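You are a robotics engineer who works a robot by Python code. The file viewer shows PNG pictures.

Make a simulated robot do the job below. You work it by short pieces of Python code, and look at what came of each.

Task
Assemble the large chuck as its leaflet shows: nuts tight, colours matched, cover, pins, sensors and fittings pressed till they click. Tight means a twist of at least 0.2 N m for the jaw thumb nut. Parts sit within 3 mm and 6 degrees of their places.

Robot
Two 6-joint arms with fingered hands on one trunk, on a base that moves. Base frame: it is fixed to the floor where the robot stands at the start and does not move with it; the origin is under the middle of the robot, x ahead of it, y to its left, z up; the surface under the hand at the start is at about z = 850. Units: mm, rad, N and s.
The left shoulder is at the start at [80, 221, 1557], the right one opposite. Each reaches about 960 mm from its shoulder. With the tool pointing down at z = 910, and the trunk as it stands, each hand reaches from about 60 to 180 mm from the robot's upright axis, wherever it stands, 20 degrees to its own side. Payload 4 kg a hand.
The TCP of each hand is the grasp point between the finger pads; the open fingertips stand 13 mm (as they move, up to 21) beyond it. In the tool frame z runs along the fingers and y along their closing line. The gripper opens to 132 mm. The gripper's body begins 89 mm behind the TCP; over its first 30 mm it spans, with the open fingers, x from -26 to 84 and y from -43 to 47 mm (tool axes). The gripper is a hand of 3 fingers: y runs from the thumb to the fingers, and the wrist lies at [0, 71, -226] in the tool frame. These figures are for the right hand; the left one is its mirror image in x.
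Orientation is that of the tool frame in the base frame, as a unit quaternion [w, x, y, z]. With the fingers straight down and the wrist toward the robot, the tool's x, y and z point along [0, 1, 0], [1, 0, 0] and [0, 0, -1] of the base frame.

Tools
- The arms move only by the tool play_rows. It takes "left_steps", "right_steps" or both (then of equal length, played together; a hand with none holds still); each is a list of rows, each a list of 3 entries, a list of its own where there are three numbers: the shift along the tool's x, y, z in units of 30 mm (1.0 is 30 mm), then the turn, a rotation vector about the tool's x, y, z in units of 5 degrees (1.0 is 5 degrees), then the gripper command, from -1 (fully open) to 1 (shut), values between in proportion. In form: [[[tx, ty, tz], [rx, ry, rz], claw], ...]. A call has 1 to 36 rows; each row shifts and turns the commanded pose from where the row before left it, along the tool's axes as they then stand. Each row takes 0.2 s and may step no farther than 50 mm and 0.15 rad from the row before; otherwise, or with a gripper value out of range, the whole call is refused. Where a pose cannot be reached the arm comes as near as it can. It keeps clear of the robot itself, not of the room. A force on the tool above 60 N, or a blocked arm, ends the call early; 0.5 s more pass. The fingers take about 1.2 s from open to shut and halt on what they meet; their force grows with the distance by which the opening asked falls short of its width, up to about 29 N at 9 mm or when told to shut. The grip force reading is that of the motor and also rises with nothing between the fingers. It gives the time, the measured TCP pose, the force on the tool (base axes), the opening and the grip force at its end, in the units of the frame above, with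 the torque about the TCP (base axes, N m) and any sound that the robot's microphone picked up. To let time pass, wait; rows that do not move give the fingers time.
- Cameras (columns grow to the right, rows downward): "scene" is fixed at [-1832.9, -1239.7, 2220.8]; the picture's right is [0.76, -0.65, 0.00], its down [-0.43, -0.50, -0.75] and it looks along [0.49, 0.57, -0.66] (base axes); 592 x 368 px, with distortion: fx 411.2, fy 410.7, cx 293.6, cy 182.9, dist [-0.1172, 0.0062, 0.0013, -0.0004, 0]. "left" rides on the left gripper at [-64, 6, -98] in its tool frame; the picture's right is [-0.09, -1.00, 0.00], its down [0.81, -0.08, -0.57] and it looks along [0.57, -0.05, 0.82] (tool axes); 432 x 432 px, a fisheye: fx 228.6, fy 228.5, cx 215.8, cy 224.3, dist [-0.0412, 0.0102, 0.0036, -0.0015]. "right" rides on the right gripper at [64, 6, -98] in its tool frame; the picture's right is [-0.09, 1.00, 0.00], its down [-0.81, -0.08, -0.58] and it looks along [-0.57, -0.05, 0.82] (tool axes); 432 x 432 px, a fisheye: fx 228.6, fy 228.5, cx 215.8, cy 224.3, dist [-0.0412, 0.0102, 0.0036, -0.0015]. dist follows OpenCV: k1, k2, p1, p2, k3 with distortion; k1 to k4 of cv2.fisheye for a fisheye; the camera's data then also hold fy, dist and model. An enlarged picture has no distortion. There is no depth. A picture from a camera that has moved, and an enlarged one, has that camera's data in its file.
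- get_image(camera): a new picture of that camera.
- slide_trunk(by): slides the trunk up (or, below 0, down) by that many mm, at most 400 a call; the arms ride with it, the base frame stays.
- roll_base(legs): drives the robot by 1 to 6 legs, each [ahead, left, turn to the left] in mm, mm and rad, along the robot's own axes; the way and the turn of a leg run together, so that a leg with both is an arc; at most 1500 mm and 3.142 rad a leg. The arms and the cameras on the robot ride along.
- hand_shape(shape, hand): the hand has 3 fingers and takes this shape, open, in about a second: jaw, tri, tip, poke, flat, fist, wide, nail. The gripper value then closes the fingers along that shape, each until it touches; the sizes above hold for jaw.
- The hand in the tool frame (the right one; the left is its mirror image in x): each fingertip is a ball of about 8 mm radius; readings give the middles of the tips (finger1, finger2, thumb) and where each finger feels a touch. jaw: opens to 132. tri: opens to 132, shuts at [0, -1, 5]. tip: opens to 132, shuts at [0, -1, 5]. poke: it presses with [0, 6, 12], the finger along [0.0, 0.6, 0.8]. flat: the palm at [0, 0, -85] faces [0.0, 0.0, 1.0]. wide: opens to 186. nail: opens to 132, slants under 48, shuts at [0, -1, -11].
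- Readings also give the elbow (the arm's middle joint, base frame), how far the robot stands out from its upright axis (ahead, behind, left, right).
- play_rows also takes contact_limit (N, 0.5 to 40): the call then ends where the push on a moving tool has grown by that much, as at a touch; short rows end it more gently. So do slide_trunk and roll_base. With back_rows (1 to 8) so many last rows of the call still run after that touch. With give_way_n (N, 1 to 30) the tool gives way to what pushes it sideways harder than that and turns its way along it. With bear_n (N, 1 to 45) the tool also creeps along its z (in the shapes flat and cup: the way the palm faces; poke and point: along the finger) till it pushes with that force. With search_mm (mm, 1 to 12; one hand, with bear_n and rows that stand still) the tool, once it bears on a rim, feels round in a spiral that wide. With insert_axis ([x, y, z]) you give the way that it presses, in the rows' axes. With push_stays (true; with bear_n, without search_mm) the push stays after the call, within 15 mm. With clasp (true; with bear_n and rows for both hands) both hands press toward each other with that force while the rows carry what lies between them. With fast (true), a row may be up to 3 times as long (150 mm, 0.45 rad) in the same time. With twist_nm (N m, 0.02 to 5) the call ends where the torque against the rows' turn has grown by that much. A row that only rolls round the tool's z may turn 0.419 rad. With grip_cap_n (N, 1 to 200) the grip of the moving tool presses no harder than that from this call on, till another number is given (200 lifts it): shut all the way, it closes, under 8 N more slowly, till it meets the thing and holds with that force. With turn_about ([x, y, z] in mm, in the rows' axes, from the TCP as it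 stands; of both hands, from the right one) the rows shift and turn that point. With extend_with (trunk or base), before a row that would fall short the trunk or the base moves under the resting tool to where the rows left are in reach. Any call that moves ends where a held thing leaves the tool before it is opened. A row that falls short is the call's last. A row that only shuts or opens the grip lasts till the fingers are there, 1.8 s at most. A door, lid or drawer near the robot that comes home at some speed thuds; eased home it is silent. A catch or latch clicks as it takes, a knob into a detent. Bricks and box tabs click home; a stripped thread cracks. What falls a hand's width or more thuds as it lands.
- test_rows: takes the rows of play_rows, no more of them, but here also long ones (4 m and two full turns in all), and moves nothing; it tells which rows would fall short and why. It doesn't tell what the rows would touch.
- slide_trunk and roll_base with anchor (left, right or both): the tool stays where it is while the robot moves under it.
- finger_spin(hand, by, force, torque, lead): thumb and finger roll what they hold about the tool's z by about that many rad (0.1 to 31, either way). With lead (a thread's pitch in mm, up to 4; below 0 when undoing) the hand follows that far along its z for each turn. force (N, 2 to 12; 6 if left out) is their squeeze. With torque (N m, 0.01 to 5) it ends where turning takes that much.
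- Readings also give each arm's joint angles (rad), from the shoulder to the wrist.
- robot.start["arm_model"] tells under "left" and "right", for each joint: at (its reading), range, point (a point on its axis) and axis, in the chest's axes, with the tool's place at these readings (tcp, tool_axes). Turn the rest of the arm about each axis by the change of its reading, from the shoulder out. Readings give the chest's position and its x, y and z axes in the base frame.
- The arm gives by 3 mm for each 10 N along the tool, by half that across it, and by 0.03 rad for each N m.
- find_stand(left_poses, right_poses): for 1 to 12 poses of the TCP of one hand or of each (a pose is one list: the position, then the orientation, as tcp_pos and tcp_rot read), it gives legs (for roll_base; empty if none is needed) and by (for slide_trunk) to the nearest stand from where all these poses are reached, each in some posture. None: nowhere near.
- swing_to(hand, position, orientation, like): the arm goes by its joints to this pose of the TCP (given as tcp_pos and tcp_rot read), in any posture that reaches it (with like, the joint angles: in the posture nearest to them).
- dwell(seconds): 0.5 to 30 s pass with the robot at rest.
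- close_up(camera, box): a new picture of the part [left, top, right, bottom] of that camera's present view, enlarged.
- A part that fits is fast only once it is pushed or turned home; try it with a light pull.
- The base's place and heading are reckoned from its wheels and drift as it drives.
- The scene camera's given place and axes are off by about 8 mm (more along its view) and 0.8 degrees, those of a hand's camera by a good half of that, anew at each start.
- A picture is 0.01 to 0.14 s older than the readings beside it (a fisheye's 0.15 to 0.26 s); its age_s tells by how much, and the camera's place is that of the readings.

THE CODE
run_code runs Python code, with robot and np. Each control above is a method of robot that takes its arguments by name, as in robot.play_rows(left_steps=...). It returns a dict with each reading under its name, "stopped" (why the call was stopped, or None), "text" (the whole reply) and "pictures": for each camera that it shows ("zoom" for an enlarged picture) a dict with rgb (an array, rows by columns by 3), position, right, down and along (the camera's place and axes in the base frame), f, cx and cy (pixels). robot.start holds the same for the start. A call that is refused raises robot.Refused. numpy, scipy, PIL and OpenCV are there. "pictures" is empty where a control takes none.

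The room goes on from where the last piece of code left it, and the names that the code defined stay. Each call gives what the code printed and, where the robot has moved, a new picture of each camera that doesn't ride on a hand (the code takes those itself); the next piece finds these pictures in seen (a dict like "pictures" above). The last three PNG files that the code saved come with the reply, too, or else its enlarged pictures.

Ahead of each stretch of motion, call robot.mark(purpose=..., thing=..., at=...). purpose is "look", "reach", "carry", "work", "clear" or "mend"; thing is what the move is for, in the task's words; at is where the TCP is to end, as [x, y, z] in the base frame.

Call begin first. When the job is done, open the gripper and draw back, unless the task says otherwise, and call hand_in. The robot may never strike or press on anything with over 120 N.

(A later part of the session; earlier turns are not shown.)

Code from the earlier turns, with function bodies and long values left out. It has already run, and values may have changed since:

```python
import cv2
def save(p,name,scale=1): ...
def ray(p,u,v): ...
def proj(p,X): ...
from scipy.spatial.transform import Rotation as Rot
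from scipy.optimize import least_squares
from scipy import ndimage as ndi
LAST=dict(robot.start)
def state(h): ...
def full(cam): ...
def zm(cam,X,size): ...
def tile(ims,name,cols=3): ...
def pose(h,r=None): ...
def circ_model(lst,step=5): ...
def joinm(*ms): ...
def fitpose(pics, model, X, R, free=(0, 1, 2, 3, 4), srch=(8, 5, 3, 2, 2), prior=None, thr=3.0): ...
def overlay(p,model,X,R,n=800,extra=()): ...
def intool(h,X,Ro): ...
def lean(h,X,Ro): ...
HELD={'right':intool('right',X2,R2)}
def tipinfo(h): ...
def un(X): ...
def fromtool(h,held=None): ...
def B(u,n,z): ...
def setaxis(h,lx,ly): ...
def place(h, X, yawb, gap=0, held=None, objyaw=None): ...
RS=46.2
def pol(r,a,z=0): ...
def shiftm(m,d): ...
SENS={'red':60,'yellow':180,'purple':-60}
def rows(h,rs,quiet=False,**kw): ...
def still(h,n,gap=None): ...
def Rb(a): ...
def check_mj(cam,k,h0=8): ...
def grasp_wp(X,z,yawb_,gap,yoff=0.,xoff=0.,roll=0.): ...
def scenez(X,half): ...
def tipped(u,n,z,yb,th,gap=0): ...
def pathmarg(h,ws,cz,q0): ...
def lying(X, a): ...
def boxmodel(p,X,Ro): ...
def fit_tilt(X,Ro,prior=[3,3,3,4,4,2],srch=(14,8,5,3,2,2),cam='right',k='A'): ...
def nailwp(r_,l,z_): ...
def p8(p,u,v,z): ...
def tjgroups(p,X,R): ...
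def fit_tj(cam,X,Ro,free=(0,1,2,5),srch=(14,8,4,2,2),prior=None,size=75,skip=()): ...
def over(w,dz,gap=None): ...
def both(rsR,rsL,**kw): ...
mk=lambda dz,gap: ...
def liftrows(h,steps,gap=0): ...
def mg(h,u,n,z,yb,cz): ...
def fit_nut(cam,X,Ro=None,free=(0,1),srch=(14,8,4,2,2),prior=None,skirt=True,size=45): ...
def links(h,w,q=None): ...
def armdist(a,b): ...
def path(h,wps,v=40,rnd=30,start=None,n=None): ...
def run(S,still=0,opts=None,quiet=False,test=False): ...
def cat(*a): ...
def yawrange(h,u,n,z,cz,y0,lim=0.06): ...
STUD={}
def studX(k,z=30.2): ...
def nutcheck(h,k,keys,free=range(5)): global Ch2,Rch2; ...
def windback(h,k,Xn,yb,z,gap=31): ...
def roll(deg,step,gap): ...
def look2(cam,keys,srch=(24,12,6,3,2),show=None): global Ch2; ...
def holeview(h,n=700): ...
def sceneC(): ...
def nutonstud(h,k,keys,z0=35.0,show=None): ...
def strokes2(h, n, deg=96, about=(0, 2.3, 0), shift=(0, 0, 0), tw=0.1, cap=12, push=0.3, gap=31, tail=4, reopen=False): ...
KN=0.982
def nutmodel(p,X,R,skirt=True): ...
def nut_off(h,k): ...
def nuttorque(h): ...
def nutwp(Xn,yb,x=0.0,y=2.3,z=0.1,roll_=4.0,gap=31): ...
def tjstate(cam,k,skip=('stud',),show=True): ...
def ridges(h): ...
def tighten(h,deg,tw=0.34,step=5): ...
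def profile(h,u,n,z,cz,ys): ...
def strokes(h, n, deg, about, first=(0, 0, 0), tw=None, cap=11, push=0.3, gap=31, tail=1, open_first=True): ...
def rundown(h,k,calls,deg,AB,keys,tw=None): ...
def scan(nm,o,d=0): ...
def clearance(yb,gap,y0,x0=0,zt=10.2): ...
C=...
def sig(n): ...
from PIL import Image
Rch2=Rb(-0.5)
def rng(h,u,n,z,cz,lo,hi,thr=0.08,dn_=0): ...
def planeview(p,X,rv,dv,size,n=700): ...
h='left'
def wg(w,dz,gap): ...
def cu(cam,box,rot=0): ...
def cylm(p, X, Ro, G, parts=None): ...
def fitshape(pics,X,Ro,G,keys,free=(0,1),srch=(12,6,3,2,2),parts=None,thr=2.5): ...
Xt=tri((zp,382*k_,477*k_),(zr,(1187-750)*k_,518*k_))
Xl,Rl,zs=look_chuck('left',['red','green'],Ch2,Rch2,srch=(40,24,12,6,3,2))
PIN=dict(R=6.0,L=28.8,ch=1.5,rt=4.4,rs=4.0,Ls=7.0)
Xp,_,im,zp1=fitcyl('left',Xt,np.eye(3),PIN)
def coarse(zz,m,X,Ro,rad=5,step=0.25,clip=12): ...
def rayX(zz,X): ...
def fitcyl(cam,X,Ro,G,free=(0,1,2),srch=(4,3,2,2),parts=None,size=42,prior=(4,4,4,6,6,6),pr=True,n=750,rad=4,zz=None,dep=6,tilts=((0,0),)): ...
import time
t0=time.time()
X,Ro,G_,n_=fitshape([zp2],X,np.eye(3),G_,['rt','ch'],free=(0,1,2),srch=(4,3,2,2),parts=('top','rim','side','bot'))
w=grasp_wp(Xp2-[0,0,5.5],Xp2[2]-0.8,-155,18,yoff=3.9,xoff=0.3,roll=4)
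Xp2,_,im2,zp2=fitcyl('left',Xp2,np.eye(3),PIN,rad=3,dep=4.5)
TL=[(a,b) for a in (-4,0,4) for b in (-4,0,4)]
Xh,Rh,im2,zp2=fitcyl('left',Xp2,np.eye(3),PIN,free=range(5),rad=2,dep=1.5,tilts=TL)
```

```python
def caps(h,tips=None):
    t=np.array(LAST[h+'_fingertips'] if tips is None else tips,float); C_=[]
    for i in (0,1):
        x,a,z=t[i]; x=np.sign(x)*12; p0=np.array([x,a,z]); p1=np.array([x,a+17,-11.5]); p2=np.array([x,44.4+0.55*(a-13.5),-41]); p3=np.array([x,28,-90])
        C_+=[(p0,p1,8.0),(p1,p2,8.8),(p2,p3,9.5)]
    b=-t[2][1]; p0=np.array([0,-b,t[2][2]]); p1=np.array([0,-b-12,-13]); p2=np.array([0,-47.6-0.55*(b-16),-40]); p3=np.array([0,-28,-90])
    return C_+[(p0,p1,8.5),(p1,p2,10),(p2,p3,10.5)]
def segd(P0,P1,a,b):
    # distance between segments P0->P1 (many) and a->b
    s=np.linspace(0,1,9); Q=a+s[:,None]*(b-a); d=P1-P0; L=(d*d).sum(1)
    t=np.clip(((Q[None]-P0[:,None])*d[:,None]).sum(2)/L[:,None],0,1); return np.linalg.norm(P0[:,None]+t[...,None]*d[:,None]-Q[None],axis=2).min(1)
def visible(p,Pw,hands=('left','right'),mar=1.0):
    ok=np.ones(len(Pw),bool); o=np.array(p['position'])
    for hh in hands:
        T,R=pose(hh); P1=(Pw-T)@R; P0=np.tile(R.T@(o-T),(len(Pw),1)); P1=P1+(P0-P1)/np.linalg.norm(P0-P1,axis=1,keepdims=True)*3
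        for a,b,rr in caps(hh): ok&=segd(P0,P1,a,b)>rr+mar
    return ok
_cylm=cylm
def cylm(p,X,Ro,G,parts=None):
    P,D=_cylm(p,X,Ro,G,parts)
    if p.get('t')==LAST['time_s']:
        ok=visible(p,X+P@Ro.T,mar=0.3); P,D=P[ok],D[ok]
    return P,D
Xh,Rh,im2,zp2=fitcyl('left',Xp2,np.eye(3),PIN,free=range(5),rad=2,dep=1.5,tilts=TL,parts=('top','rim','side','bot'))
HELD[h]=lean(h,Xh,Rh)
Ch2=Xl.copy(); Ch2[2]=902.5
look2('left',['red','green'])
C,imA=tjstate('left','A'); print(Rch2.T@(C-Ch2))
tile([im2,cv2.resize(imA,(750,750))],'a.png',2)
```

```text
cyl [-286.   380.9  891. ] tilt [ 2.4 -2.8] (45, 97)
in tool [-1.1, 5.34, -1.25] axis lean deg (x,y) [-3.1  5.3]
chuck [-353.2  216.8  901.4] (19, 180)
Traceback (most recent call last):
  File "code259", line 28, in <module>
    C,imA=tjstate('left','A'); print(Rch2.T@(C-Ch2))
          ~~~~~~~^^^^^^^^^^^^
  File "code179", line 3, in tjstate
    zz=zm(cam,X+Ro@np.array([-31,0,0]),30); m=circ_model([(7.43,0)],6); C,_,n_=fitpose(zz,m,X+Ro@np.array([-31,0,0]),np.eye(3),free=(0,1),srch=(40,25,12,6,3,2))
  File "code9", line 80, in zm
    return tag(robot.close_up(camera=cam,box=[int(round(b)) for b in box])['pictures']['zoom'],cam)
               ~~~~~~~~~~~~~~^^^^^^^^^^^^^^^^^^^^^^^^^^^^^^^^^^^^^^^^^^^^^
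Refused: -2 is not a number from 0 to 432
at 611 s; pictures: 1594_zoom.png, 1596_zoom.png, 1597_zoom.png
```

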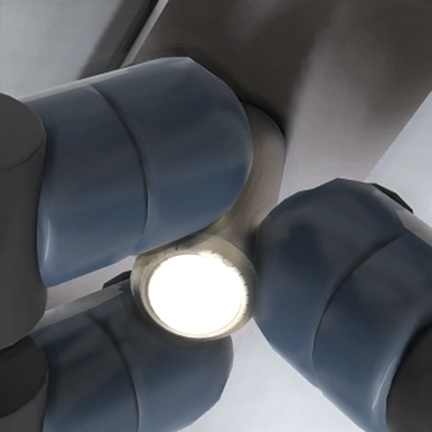

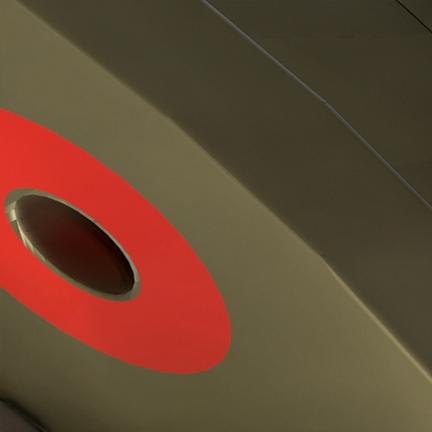

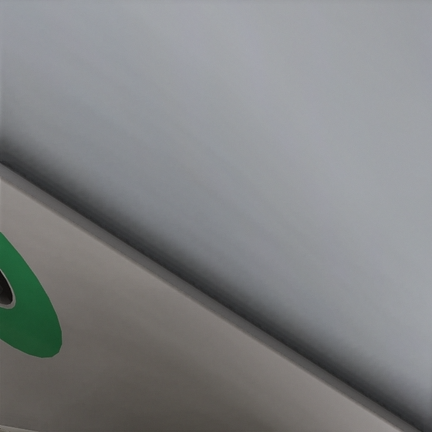

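```python
Ch2=B(-350.5,216.5,902.5); Rch2=Rb(-0.5)
a,b=HELD[h]; HELD[h]=(np.array([0,4.8,-0.3]),b); setaxis(h,0,3.8)
HOLE={k_:np.r_[pol(19,yw)[:2],20.2] for k_,yw in (('A',0),('B',120),('C',-120))}; print(HOLE)
def holeX(k,z=0): return Ch2+Rch2@(HOLE[k]+[0,0,z])
def hv(yb): return B(np.sin(np.radians(yb)),np.cos(np.radians(yb)),0)
robot.mark(purpose='carry',thing='steel pin',at=[float(x) for x in holeX('A',29)])
s0=state(h); s0[6]=0
up=np.array([s0,over(s0,2),over(s0,6),over(s0,12),over(s0,22)])
w1=place(h,holeX('A',36+17)+hv(-30)*7,-120)
wps=[place(h,B(-290,355,950),-148),place(h,B(-308,262,976),-128),w1]
S=cat(up,path(h,wps,start=up[-1],v=30))
run(dict(left=S,right=np.array([state('right')]*len(S))),still=3,test=True)
r=run(dict(left=S),still=3); tipinfo(h)
save(full('left'),'a.png',2)
T,R=pose(h); zz=zm(h,T+R@np.array([0,4,22]),75); save(zz,'b.png',2)
zr=zm('right',T+R@np.array([0,4,18]),60); save(zr,'c.png',2)
```

```text
{'A': array([19. ,  0. , 20.2]), 'B': array([-9.5, 16.5, 20.2]), 'C': array([ -9.5, -16.5,  20.2])}
15 every row is in reach
left fingertips at the last pose, as now bent (base frame): [[-48.0, -416.0, 972.0], [-39.0, -439.0, 971.0], [-27.0, -422.0, 972.0]]
right fingertips at the last pose, as now bent (base frame): [[-233.0, -565.0, 992.0], [-209.0, -564.0, 991.0], [-221.0, -615.0, 993.0]]
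arm distance [296, 296, 295, 294, 292, 285, 271, 252, 233, 215, 192, 165, 152, 152, 152, 152]
left [0.76, 0.77, 0.8, 0.83, 0.89, 0.94, 0.81, 0.69, 0.58, 0.47, 0.36, 0.29, 0.26, 0.26, 0.26, 0.26]
right [0.61, 0.61, 0.61, 0.61, 0.61, 0.61, 0.61, 0.61, 0.61, 0.61, 0.61, 0.61, 0.61, 0.61, 0.61, 0.61]
t 614.3 stopped: None
  left unz [-346.9  246.1  975.8] yawb -120.2 tilt [-0.8  3.7] F [ 0.  -0.1 -0.3] M [0.0, 0.02, 0.01] gap 0.1 gf 3.8
     tips [[-12.5, 5.9, 5.4], [11.9, 6.7, 4.8], [0.0, -7.5, 4.8]] touch [[-5.7, 6.6, 3.4], [5.5, 6.9, 4.4], [1.0, -0.4, 4.8]]
     miss left [3.2 2.2 0.7] [-0.2  0.5  0.1]
centres z [970.9 971.3 970.5]
  touch 0 [ -42.8 -420.8  972.9] dist 7.1 down -16 deg
  touch 1 [ -39.3 -431.5  971.8] dist 6.4 down -4 deg
  touch 2 [ -34.  -424.8  971. ] dist 7.2 down -4 deg
at 614 s; pictures: scene, a.png, b.png, c.png
```

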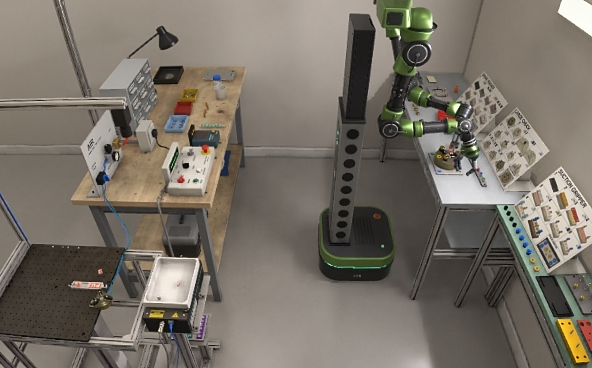

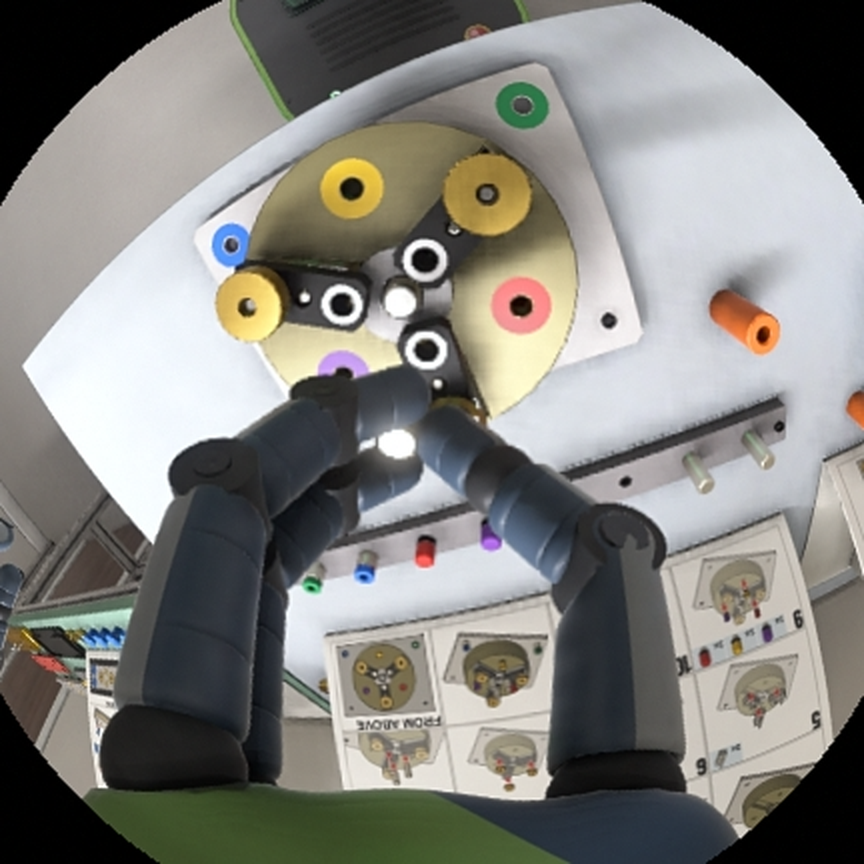

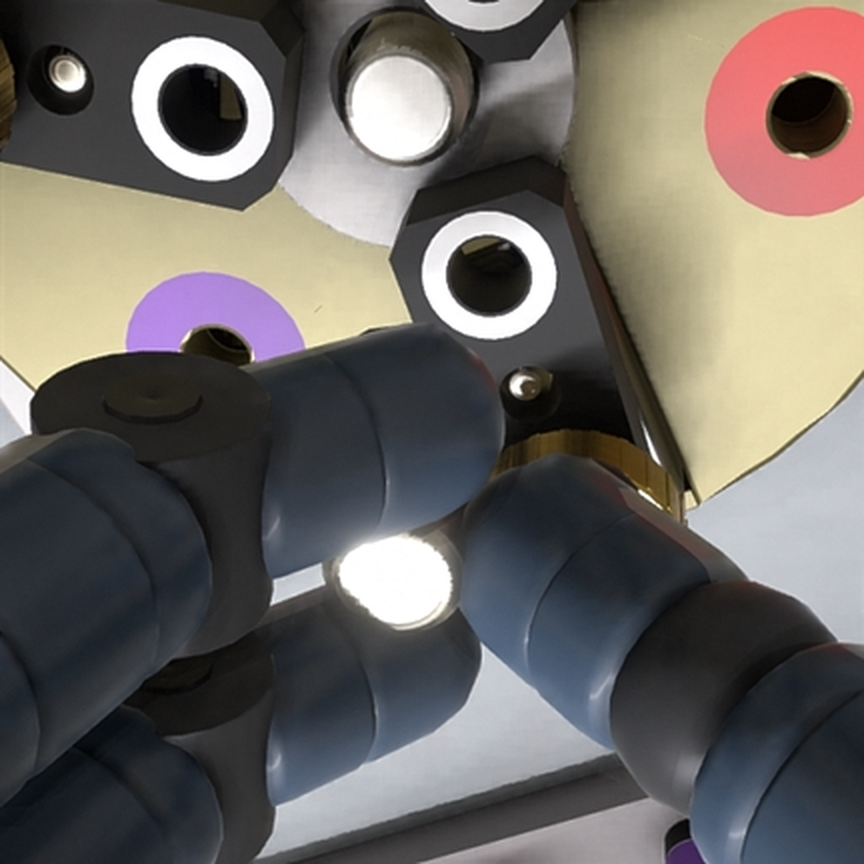

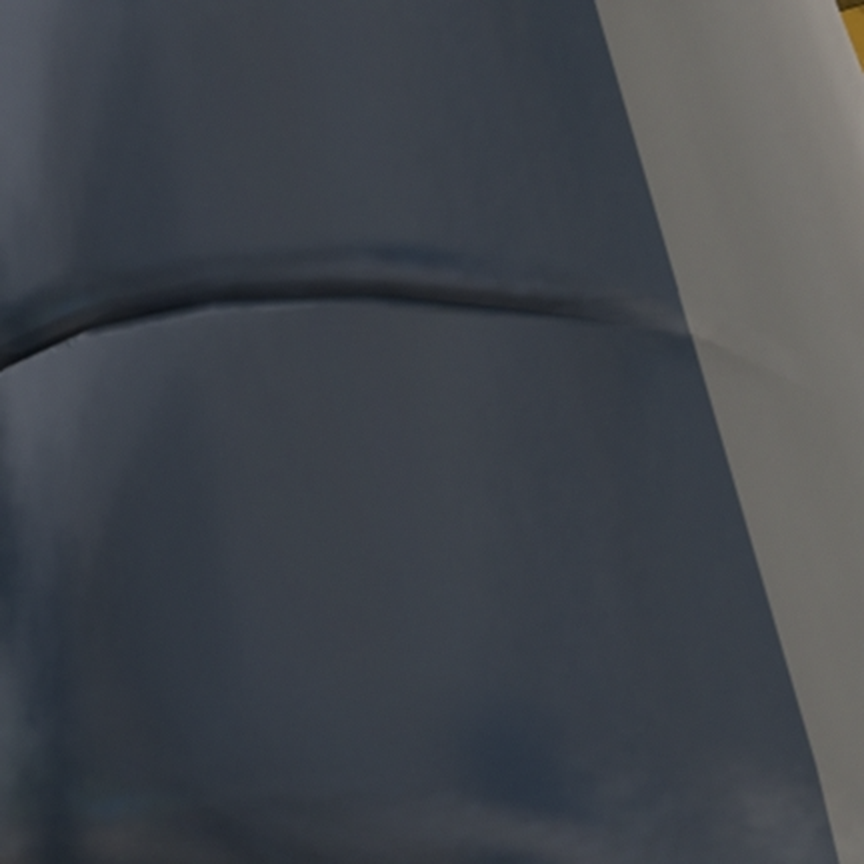

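```python
T,R=pose(h)
zz=zm(h,T+R@np.array([0,6,0]),24); save(zz,'a.png',2)
look2('left',['red','green','yellow','blue'])
ims=[]
for k_ in 'ABC':
    C,imA=tjstate('left',k_); HOLE[k_]=Rch2.T@(C-Ch2); ims.append(imA)
print(HOLE)
tile(ims,'b.png',3)
zs_=scenez(T+R@np.array([0,4,20]),14)
```

```text
chuck [-349.4  219.9  902.9] (80, 720)
ring of A in slot frame [-30.4   2.2   0. ] (21, 60) angle about stud -4.1
ring of B in slot frame [-31.2   1.6   0. ] (19, 60) angle about stud -2.9
ring of C in slot frame [-30.4   1.4   0. ] (25, 60) angle about stud -2.6
{'A': array([19.6,  2.2, 20.2]), 'B': array([-10.8,  15.5,  20.2]), 'C': array([ -8.6, -17.7,  20.2])}
at 614 s; pictures: a.png, b.png
```

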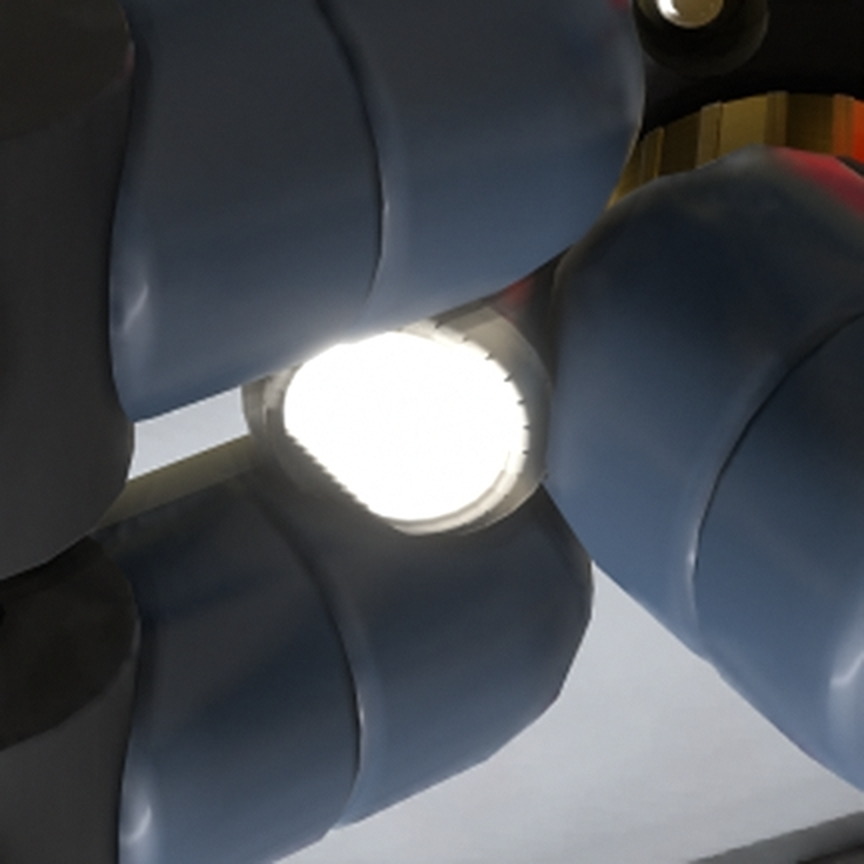

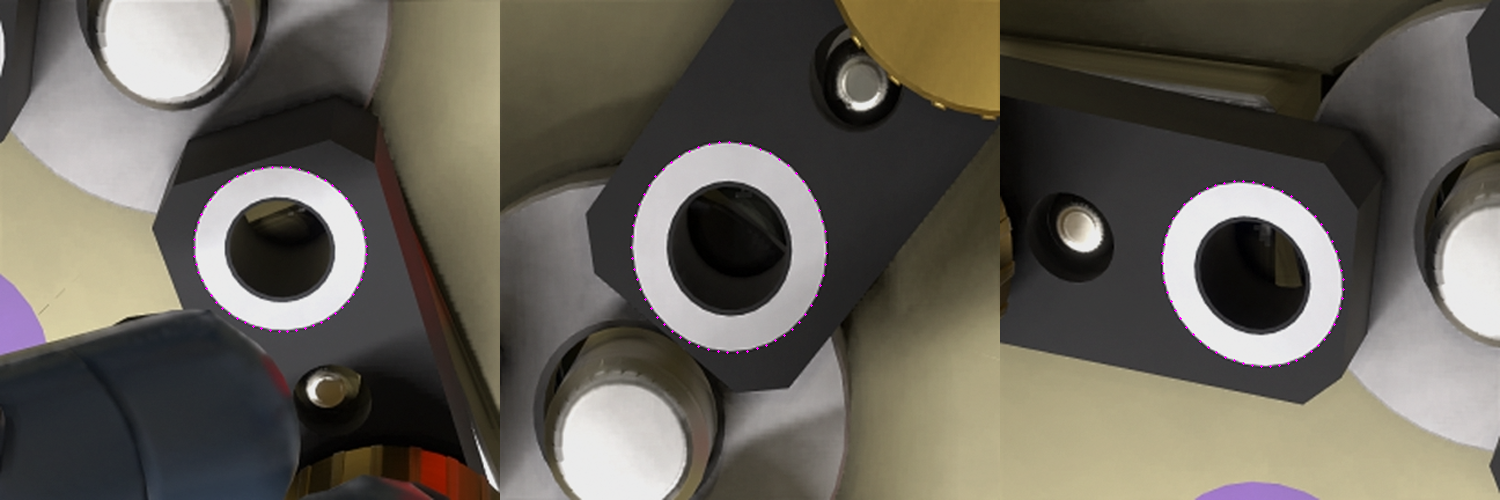

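```python
X0=T+R@np.array([0,6.3,-0.3]); res=[]
zz=zm(h,T+R@np.array([0,6,0]),24)
TL2=[(a,b) for a in (-12,-6,0,6,12) for b in (-12,-6,0,6,12)]
Xh,Rh,im2,_=fitcyl('left',X0,np.eye(3),PIN,free=range(5),rad=1.5,dep=1.5,tilts=TL2,parts=('rim',),zz=zz,prior=(3,3,3,30,30,30))
lean(h,Xh,Rh)
im3=overlay(zs_,_cylm(zs_,Xh,Rh,PIN,('rim','side','bot','stem')),Xh,Rh,750) if False else None
im=cv2.resize(zs_['rgb'],None,fx=2,fy=2,interpolation=cv2.INTER_CUBIC)
for u,v in proj(zs_,np.array([Xh-Rh[:,2]*s for s in (0,29,36)])): cv2.circle(im,(int(u*2),int(v*2)),2,(255,0,255),-1)
Image.fromarray(im).save('b.png'); Image.fromarray(im2).save('a.png'); print(zs_['rgb'].shape)
save(full('right'),'c.png',2)
```

```text
cyl [-353.3  242.   975.6] tilt [-18.3  -8.2] (14, 26)
in tool [-0.32, 7.59, 0.7] axis lean deg (x,y) [ 1.6 23.5]
(373, 592, 3)
at 614 s; pictures: b.png, a.png, c.png
```

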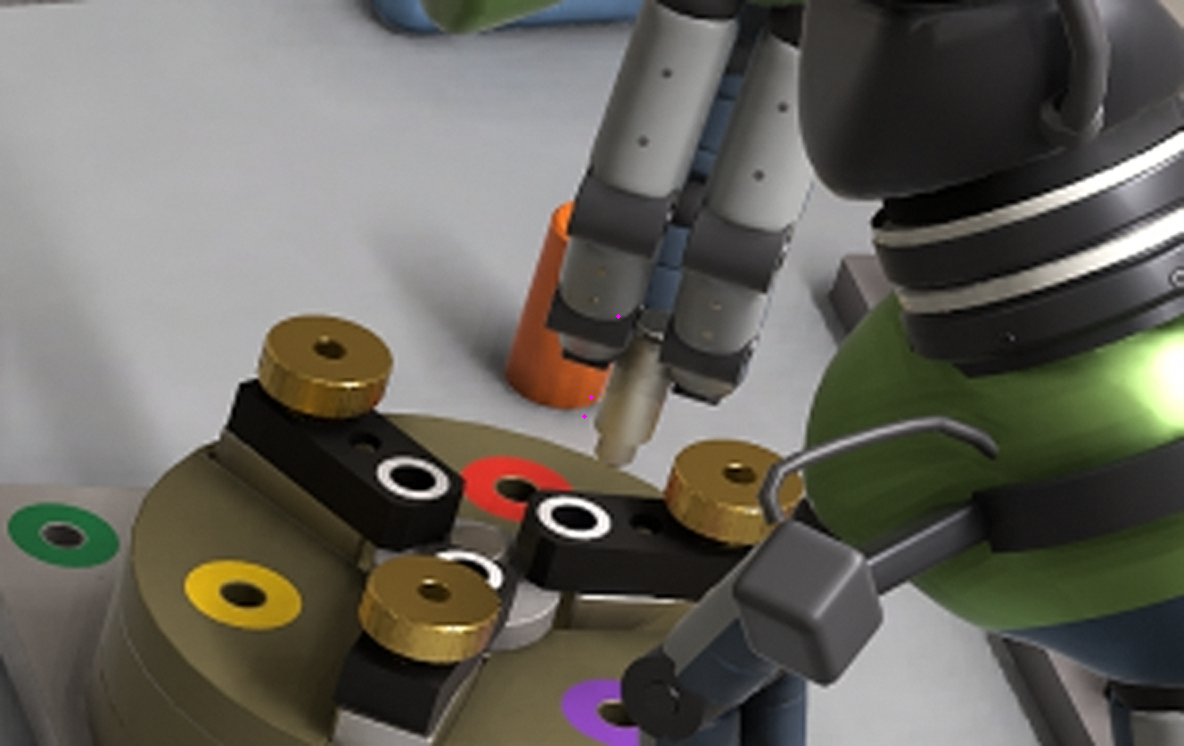

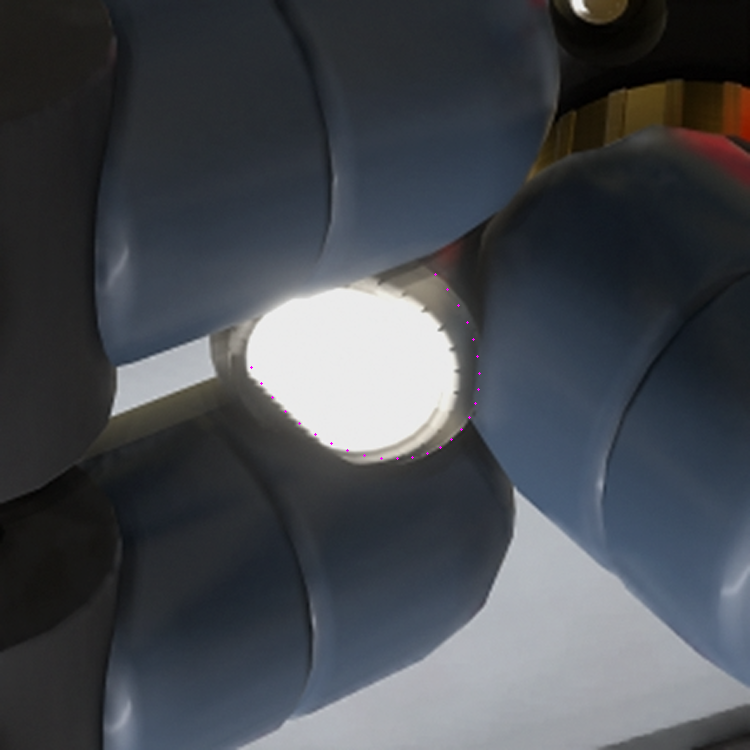

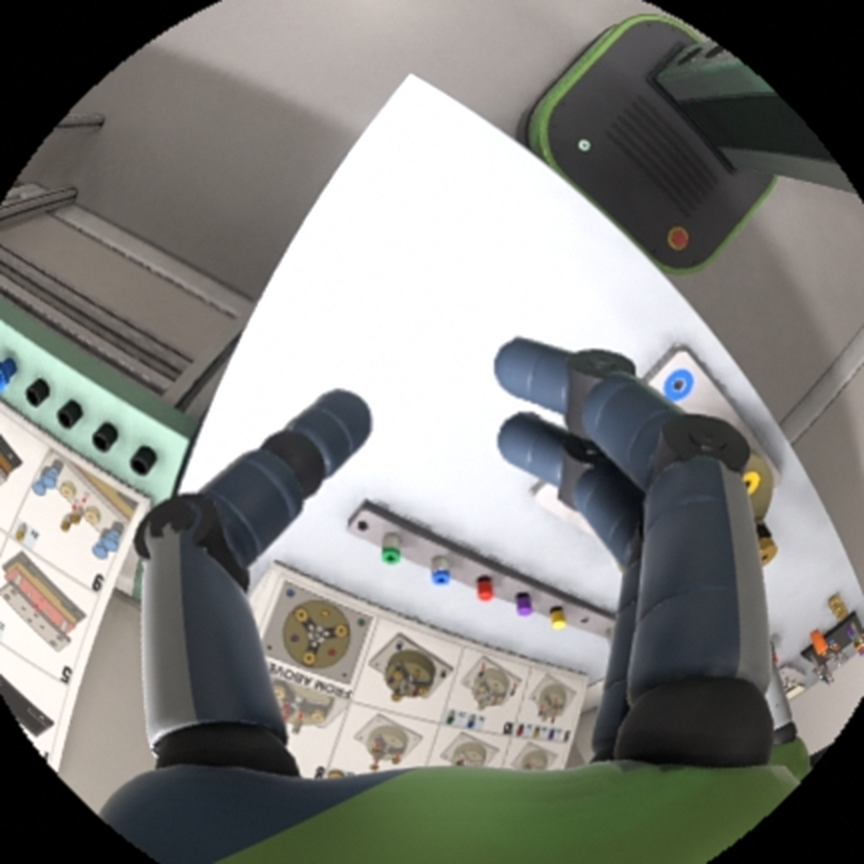

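```python
def avg(fn,n=6):
    ps=[fn() for i in range(n)]; p=dict(ps[0]); p['rgb']=np.mean([q['rgb'].astype(np.float32) for q in ps],0).round().astype(np.uint8); return p
zs_=avg(lambda:scenez(T+R@np.array([0,4,20])+B(0,6,0),9))
zz=avg(lambda:zm(h,T+R@np.array([0,6,0]),24))
im=cv2.resize(zs_['rgb'],None,fx=2,fy=2,interpolation=cv2.INTER_CUBIC)
X0=T+R@np.array([0,6.3,0])
for u,v in proj(zs_,np.array([X0-[0,0,s] for s in (0,10,20,29,36)]+[holeX(k_) for k_ in 'ABC']+[studX(k_,33.7) for k_ in 'ABC'])): cv2.circle(im,(int(u*2),int(v*2)),2,(255,0,255),-1)
Image.fromarray(im).save('b.png')
g_=np.clip((zz['rgb']/255.)**0.5*300,0,255).astype(np.uint8); Image.fromarray(cv2.resize(g_[90:330,80:320],(960,960),interpolation=cv2.INTER_CUBIC)).save('a.png')
```

```text
at 614 s; pictures: b.png, a.png
```

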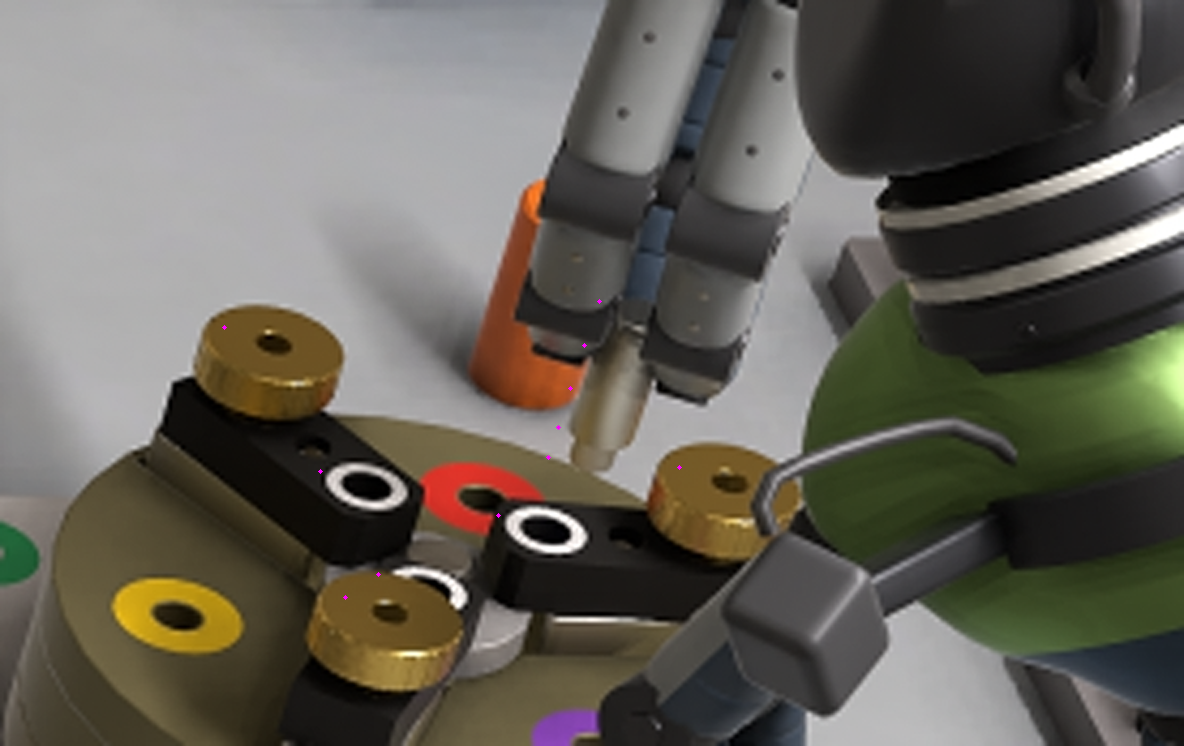

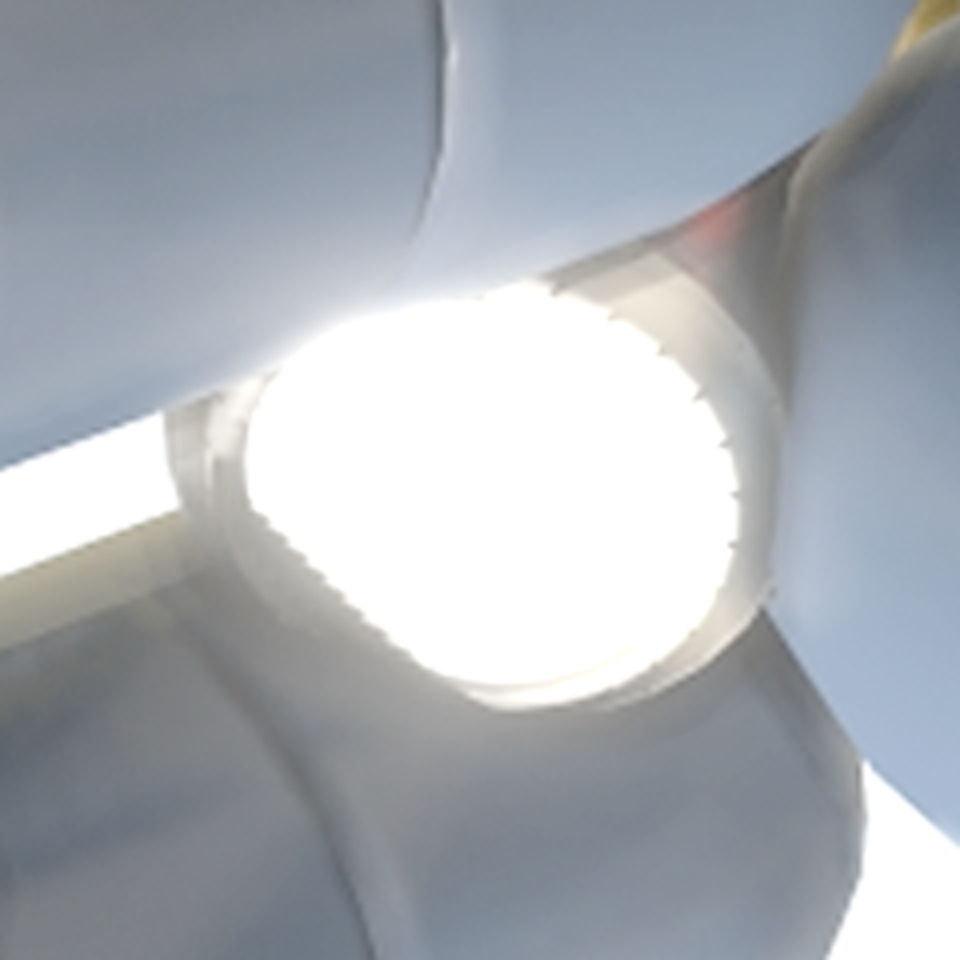

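```python
def tie(zs):
    # shift the scene picture so that the chuck's rings fall in place
    m=joinm(circ_model([(12,0)],10),); ms=[shiftm(circ_model([(12,0)],10),pol(RS,SENS['yellow']))]+[shiftm(circ_model([(7.43,0)],12),HOLE[k_]) for k_ in 'AB']+[shiftm(circ_model([(12.85*KN,0)],10),np.r_[STUD[k_][:2],33.7]) for k_ in 'BC']
    m=joinm(*ms); X,s=coarse(zs,m,Ch2,Rch2,rad=12,step=0.4); z2=dict(zs); z2['position']=np.array(zs['position'])-(X-Ch2)
    X,s=coarse(z2,m,Ch2,Rch2,rad=0.8,step=0.05); z2['position']=z2['position']-(X-Ch2); z2['t']=-1; return z2,m
zs2,mch=tie(zs_)
def draw(p,pts,k=2,col=(255,0,255),im=None):
    im=cv2.resize(p['rgb'],None,fx=k,fy=k,interpolation=cv2.INTER_CUBIC) if im is None else im
    for u,v in proj(p,pts): cv2.circle(im,(int(round((u+.5)*k-.5)),int(round((v+.5)*k-.5))),1,col,-1)
    return im
rim=np.array([(165,425),(178,495),(655,255),(720,310),(770,385),(765,600),(700,668),(620,703)])/4+[80,90]-0.375
topp=np.array([(245,450),(265,385),(738,500),(720,420),(660,345),(600,305),(700,610),(620,668),(520,685)])/4+[80,90]-0.375
def fitrim(zz,rim,topp,X0,usetop=True):
    def f(x):
        Ro=Rot.from_rotvec([x[3],x[4],0]).as_matrix(); o=[]
        for pts,rr,dz,wt in ((rim,6.0,-1.4,1),(topp,x[5],0,0.5*usetop)):
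            for u,v in pts:
                oo,d=ray(zz,u,v); C=x[:3]+Ro[:,2]*dz; t=((C-oo)@Ro[:,2])/(d@Ro[:,2]); o.append((np.linalg.norm(oo+t*d-C)-rr)/0.05*wt)
        return np.r_[o,(x[:3]-X0)/1.5,(x[5]-4.6)/0.3]
    s=least_squares(f,np.r_[X0,0,0,4.6],loss='soft_l1'); J=s.jac; cov=np.linalg.inv(J.T@J)
    return s.x[:3],Rot.from_rotvec([s.x[3],s.x[4],0]).as_matrix(),np.degrees(np.sqrt(np.diag(cov))[3:5]),s.x[5],s.fun.round(1)
for ut in (False,True):
    Xh,Rh,sd,rt,res=fitrim(zz,rim,topp,T+R@np.array([0,6.3,-0.3]),ut); lean(h,Xh,Rh); print('tilt',np.degrees(un(Rh[:,2])[:2]),sd,rt,res)
im=draw(zs2,Ch2+mch[0]@Rch2.T,4); 
m=_cylm(zs2,Xh,Rh,PIN,('side','bot','stem')); im=draw(zs2,Xh+m[0]@Rh.T,4,(0,255,0),im)
m=_cylm(zs2,Xh,np.eye(3),PIN,('side','bot','stem')); im=draw(zs2,Xh+m[0],4,(255,0,0),im)
Image.fromarray(im[450:1350,500:1700]).save('a.png')
```

```text
in tool [-0.21, 7.46, -0.42] axis lean deg (x,y) [1.6 7.8]
tilt [-4.5 -0.2] [1.1 1.4] 4.6 [-0.2  0.2  0.1  0.2 -0.4  0.1  0.4 -0.4 -0.  -0.   0.   0.   0.   0.   0.  -0.  -0.  -0.8 -0.1  0.1  0. ]
in tool [1.12, 7.27, 1.31] axis lean deg (x,y) [0.5 2.8]
tilt [0.3 1.4] [1.5 1.3] 4.745220891464611 [ 2.3 -0.3 -0.6 -1.9 -2.8  0.7  1.4 -0.4 -2.7 -0.5  2.2  4.   5.   5.6 -0.4 -3.1 -6.2 -0.4 -0.9 -1.   0.5]
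at 614 s; pictures: a.png
```

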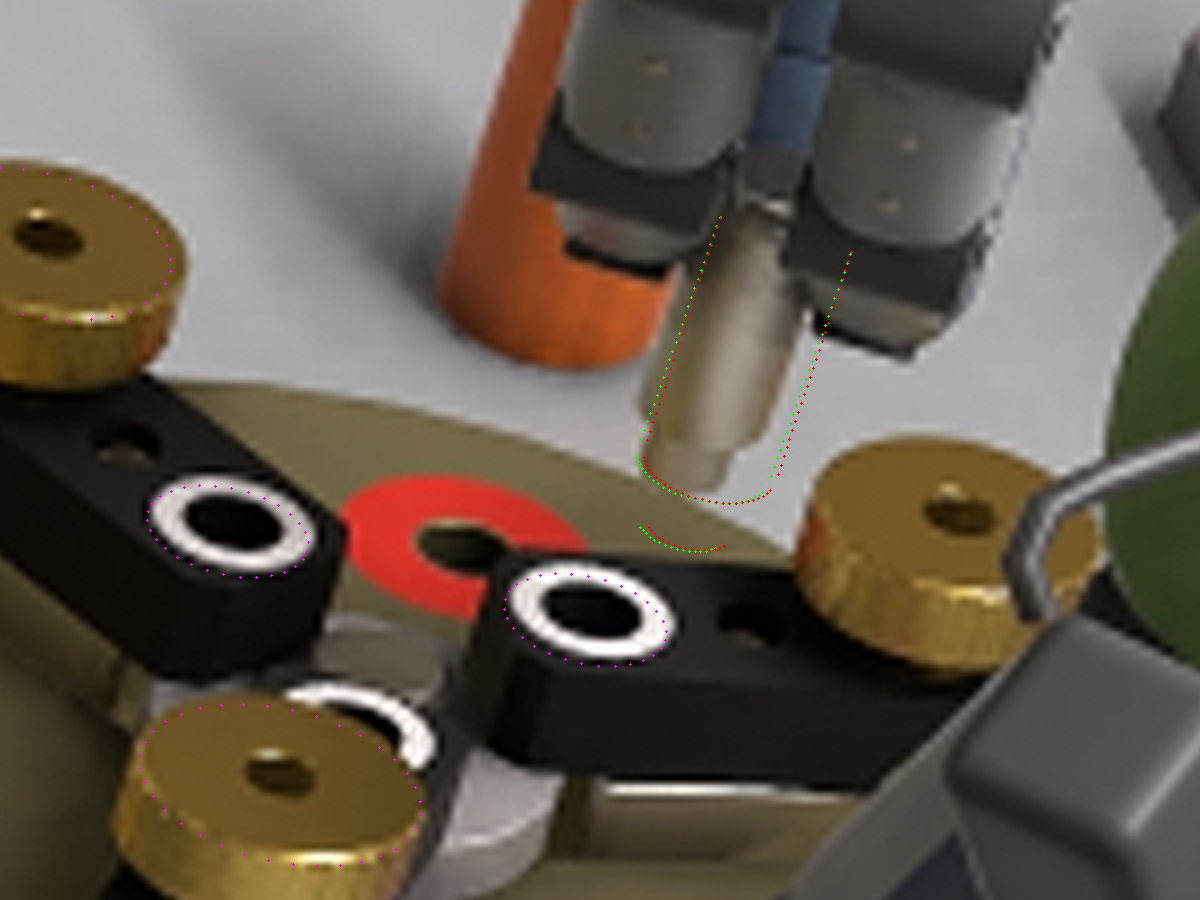

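```python
def edges(p,img,Pw,Dw,k,thr=1.0):
    uv=proj(p,Pw); t=proj(p,Pw+0.05*Dw)-uv; t/=np.linalg.norm(t,axis=1,keepdims=True); nrm=np.stack([-t[:,1],t[:,0]],1)
    ss=np.arange(-k-1,k+1.01,0.25); q=(uv[:,None,:]+ss[None,:,None]*nrm[:,None,:]).astype(np.float32)
    pf=cv2.remap(img,q[...,0],q[...,1],cv2.INTER_LINEAR); gr=np.linalg.norm(ndi.gaussian_filter1d(pf,2,axis=1,order=1),axis=2)*4
    gw=gr*np.exp(-0.5*(ss/(k*1.2))**2); j=gw[:,4:-4].argmax(1)+4; ii=np.arange(len(j)); ok=(gr[ii,j]>thr)&(gr[ii,j]>=gr[ii,j-1])&(gr[ii,j]>=gr[ii,j+1])
    return ok,uv+ss[j][:,None]*nrm,nrm
def lowmodel(p,X,Ro,G,z0=13):
    c=Ro.T@(p['position']-X); al=np.arctan2(c[1],c[0]); ms=[]; ad=np.degrees(al)
    for s in (-1,1):
        e=np.array([np.cos(al+s*np.pi/2),np.sin(al+s*np.pi/2),0])
        ms.append((np.array([e*G['R']-[0,0,z] for z in np.linspace(z0,G['L']-1,14)]),np.tile([0,0,1.],(14,1))))
        ms.append((np.array([e*G['rs']-[0,0,z] for z in np.linspace(G['L']+3.6,G['L']+G['Ls']-1.2,5)]),np.tile([0,0,1.],(5,1))))
    for rr,z,a0,a1,n in ((G['R'],G['L'],-80,-42,5),(G['R'],G['L'],42,80,5),(G['rs']-0.4,G['L']+G['Ls'],-55,55,10)):
        a=al+np.radians(np.linspace(a0,a1,n)); ms.append((np.stack([rr*np.cos(a),rr*np.sin(a),0*a-z],1),np.stack([-np.sin(a),np.cos(a),0*a],1)))
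    return joinm(*ms)
def joint(zs,zz,rim,X,Ro,G,keys=(),rad=6,pri=None):
    img=ndi.gaussian_filter(zs['rgb'].astype(np.float32),(0.8,0.8,0)); G=dict(G)
    m=lowmodel(zs,X,Ro,G); Xs,_=coarse(zs,m,X,Ro,rad=rad,step=0.15,clip=30); Rs_=Ro
    x=np.r_[X,Rot.from_matrix(Ro).as_rotvec()[:2],[G[k] for k in keys]]; X0=X.copy()
    for it,k in enumerate((4,3,2,2)):
        if it: Xs,Rs_=x[:3],Rot.from_rotvec([x[3],x[4],0]).as_matrix()
        P,D=lowmodel(zs,Xs,Rs_,G); ok,e,nr=edges(zs,img,Xs+P@Rs_.T,D@Rs_.T,k); sc_=zs['f']/np.linalg.norm(Xs-zs['position'])
        def f(x):
            Ro=Rot.from_rotvec([x[3],x[4],0]).as_matrix(); G1=dict(G); G1.update(zip(keys,x[5:])); o=[]
            for u,v in rim:
                oo,d=ray(zz,u,v); C=x[:3]-Ro[:,2]*G['ch']; t=((C-oo)@Ro[:,2])/(d@Ro[:,2]); o.append((np.linalg.norm(oo+t*d-C)-G['R'])/0.06)
            P,_=lowmodel(zs,x[:3],Ro,G1); o=np.r_[o,((proj(zs,x[:3]+P@Ro.T)-e)*nr).sum(1)[ok]/sc_/0.35,(x[:3]-X0)/2]
            return o if pri is None else np.r_[o,pri(x[:3],Ro)]
        s=least_squares(f,x,loss='soft_l1'); x=s.x; G.update(zip(keys,x[5:]))
    cov=np.linalg.inv(s.jac.T@s.jac); Ro=Rot.from_rotvec([x[3],x[4],0]).as_matrix()
    print('tilt',np.degrees(un(Ro[:,2])[:2]),'sd',np.degrees(np.sqrt(np.diag(cov))[3:5]),{k:round(G[k],2) for k in keys},'rim res',s.fun[:len(rim)].round(1),'n',ok.sum())
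    return x[:3],Ro,G
Xh,Rh,sd,rt,res=fitrim(zz,rim,topp,T+R@np.array([0,6.3,-0.3]),False)
Xj,Rj,Gj=joint(zs2,zz,rim,Xh,Rh,PIN,('rs','Ls')); lean(h,Xj,Rj)
m=lowmodel(zs2,Xj,Rj,Gj); im=draw(zs2,Xj+m[0]@Rj.T,4,(0,255,0))
Image.fromarray(im[550:1150,900:1500]).resize((1000,1000)).save('a.png')
```

```text
tilt [-7.  -3.4] sd [0.4 0.7] {'rs': np.float64(3.99), 'Ls': np.float64(7.51)} rim res [-0.5  1.2 -1.6  0.2  1.   0.6 -0.3 -1.5] n 30
in tool [-1.08, 7.61, -1.38] axis lean deg (x,y) [ 0.1 11.4]
at 614 s; pictures: a.png
```

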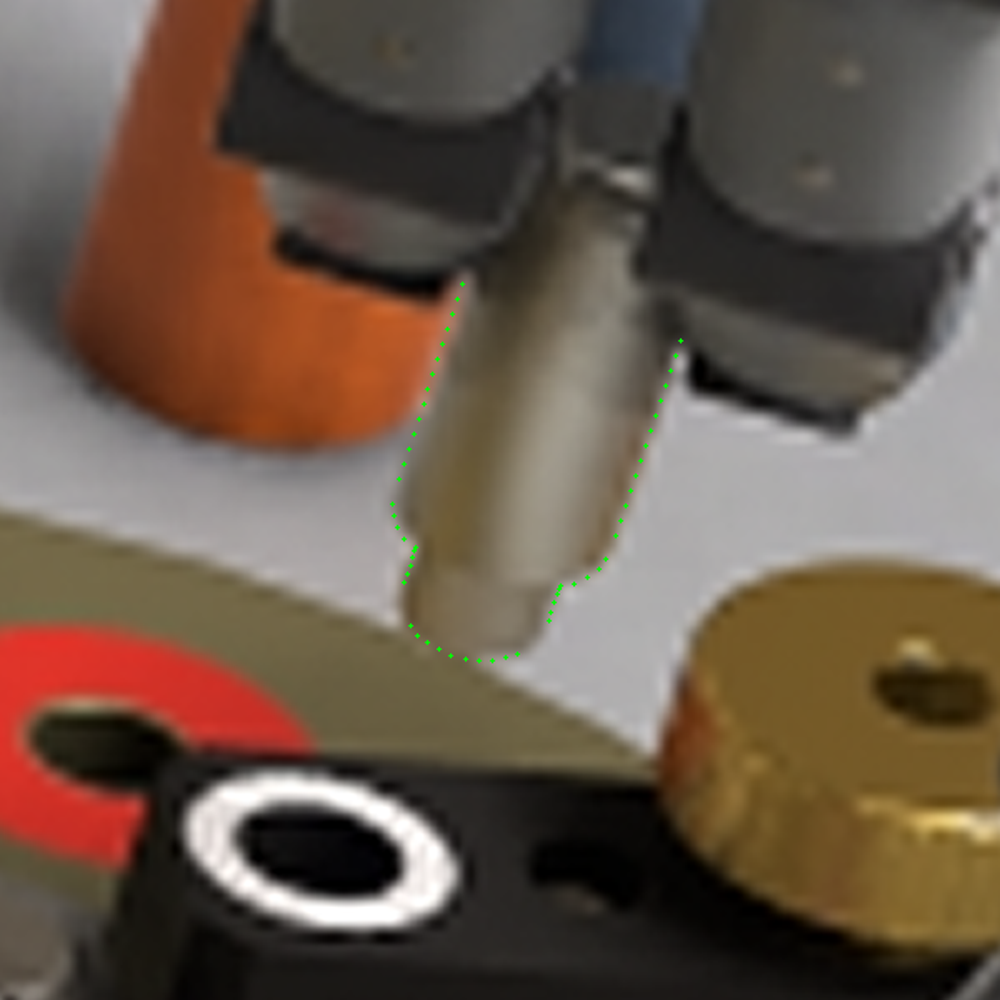

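```python
PIN.update(rs=4.0,Ls=7.5)
HELD[h]=(np.array([-0.5,7.5,-0.8]),HELD[h][1]); setaxis(h,0,11.0)
w2=place(h,holeX('A',36.5+3.5),-140); print(un(w2[:3]),w2[3:])
S=path(h,[over(w2,9),w2],v=12)
run(dict(left=S,right=np.array([state('right')]*len(S))),still=3,test=True)
r=run(dict(left=S),still=3); tipinfo(h)
look2('left',['red','green','yellow'])
T,R=pose(h)
zs_=avg(lambda:scenez(T+R@np.array([0,4,20])+B(0,6,0),9))
zz=avg(lambda:zm(h,T+R@np.array([0,6,0]),24))
zs2,mch=tie(zs_)
Xh,Rh=fromtool(h)
im=draw(zs2,Ch2+mch[0]@Rch2.T,4); m=lowmodel(zs2,Xh,Rh,PIN); im=draw(zs2,Xh+m[0]@Rh.T,4,(0,255,0),im)
Image.fromarray(im[300:1300,500:1700]).save('b.png')
g_=np.clip((zz['rgb']/255.)**0.5*300,0,255).astype(np.uint8); Image.fromarray(cv2.resize(g_[90:330,80:320],(960,960),interpolation=cv2.INTER_CUBIC)).save('a.png')
save(zm(h,holeX('A',10),50),'c.png',2)
```

```text
[-343.1  245.3  960.9] [-180.    -0.    11.1    0. ]
8 every row is in reach
left fingertips at the last pose, as now bent (base frame): [[-41.0, -410.0, 958.0], [-41.0, -434.0, 958.0], [-28.0, -422.0, 956.0]]
right fingertips at the last pose, as now bent (base frame): [[-233.0, -565.0, 992.0], [-209.0, -564.0, 991.0], [-221.0, -615.0, 993.0]]
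arm distance [155, 160, 171, 181, 192, 192, 192, 192, 192]
left [0.26, 0.3, 0.36, 0.42, 0.49, 0.5, 0.5, 0.5, 0.5]
right [0.61, 0.61, 0.61, 0.61, 0.61, 0.61, 0.61, 0.61, 0.61]
t 616.0 stopped: None
  left unz [-344.2  244.   960.4] yawb -139.9 tilt [-0.5 10.8] F [ 0.  -0.2 -0.2] M [0.02, -0.01, -0.03] gap 0.1 gf 3.2
     tips [[-12.5, 5.9, 5.4], [11.9, 6.7, 4.8], [0.0, -7.5, 4.8]] touch [[-6.0, 7.1, 3.0], [5.4, 6.7, 5.6], [0.9, 0.5, 4.5]]
     miss left [-1.1 -1.3 -0.5] [ 0.1 -0.5 -0.3]
centres z [956.1 957.  954.3]
  touch 0 [ -41.9 -414.5  958.7] dist 7.0 down -22 deg
  touch 1 [ -41.9 -426.   956.2] dist 6.5 down 7 deg
  touch 2 [ -35.7 -421.4  956.1] dist 8.1 down -13 deg
chuck [-350.2  220.   901.2] (69, 405)
at 616 s; pictures: scene, b.png, a.png, c.png
```

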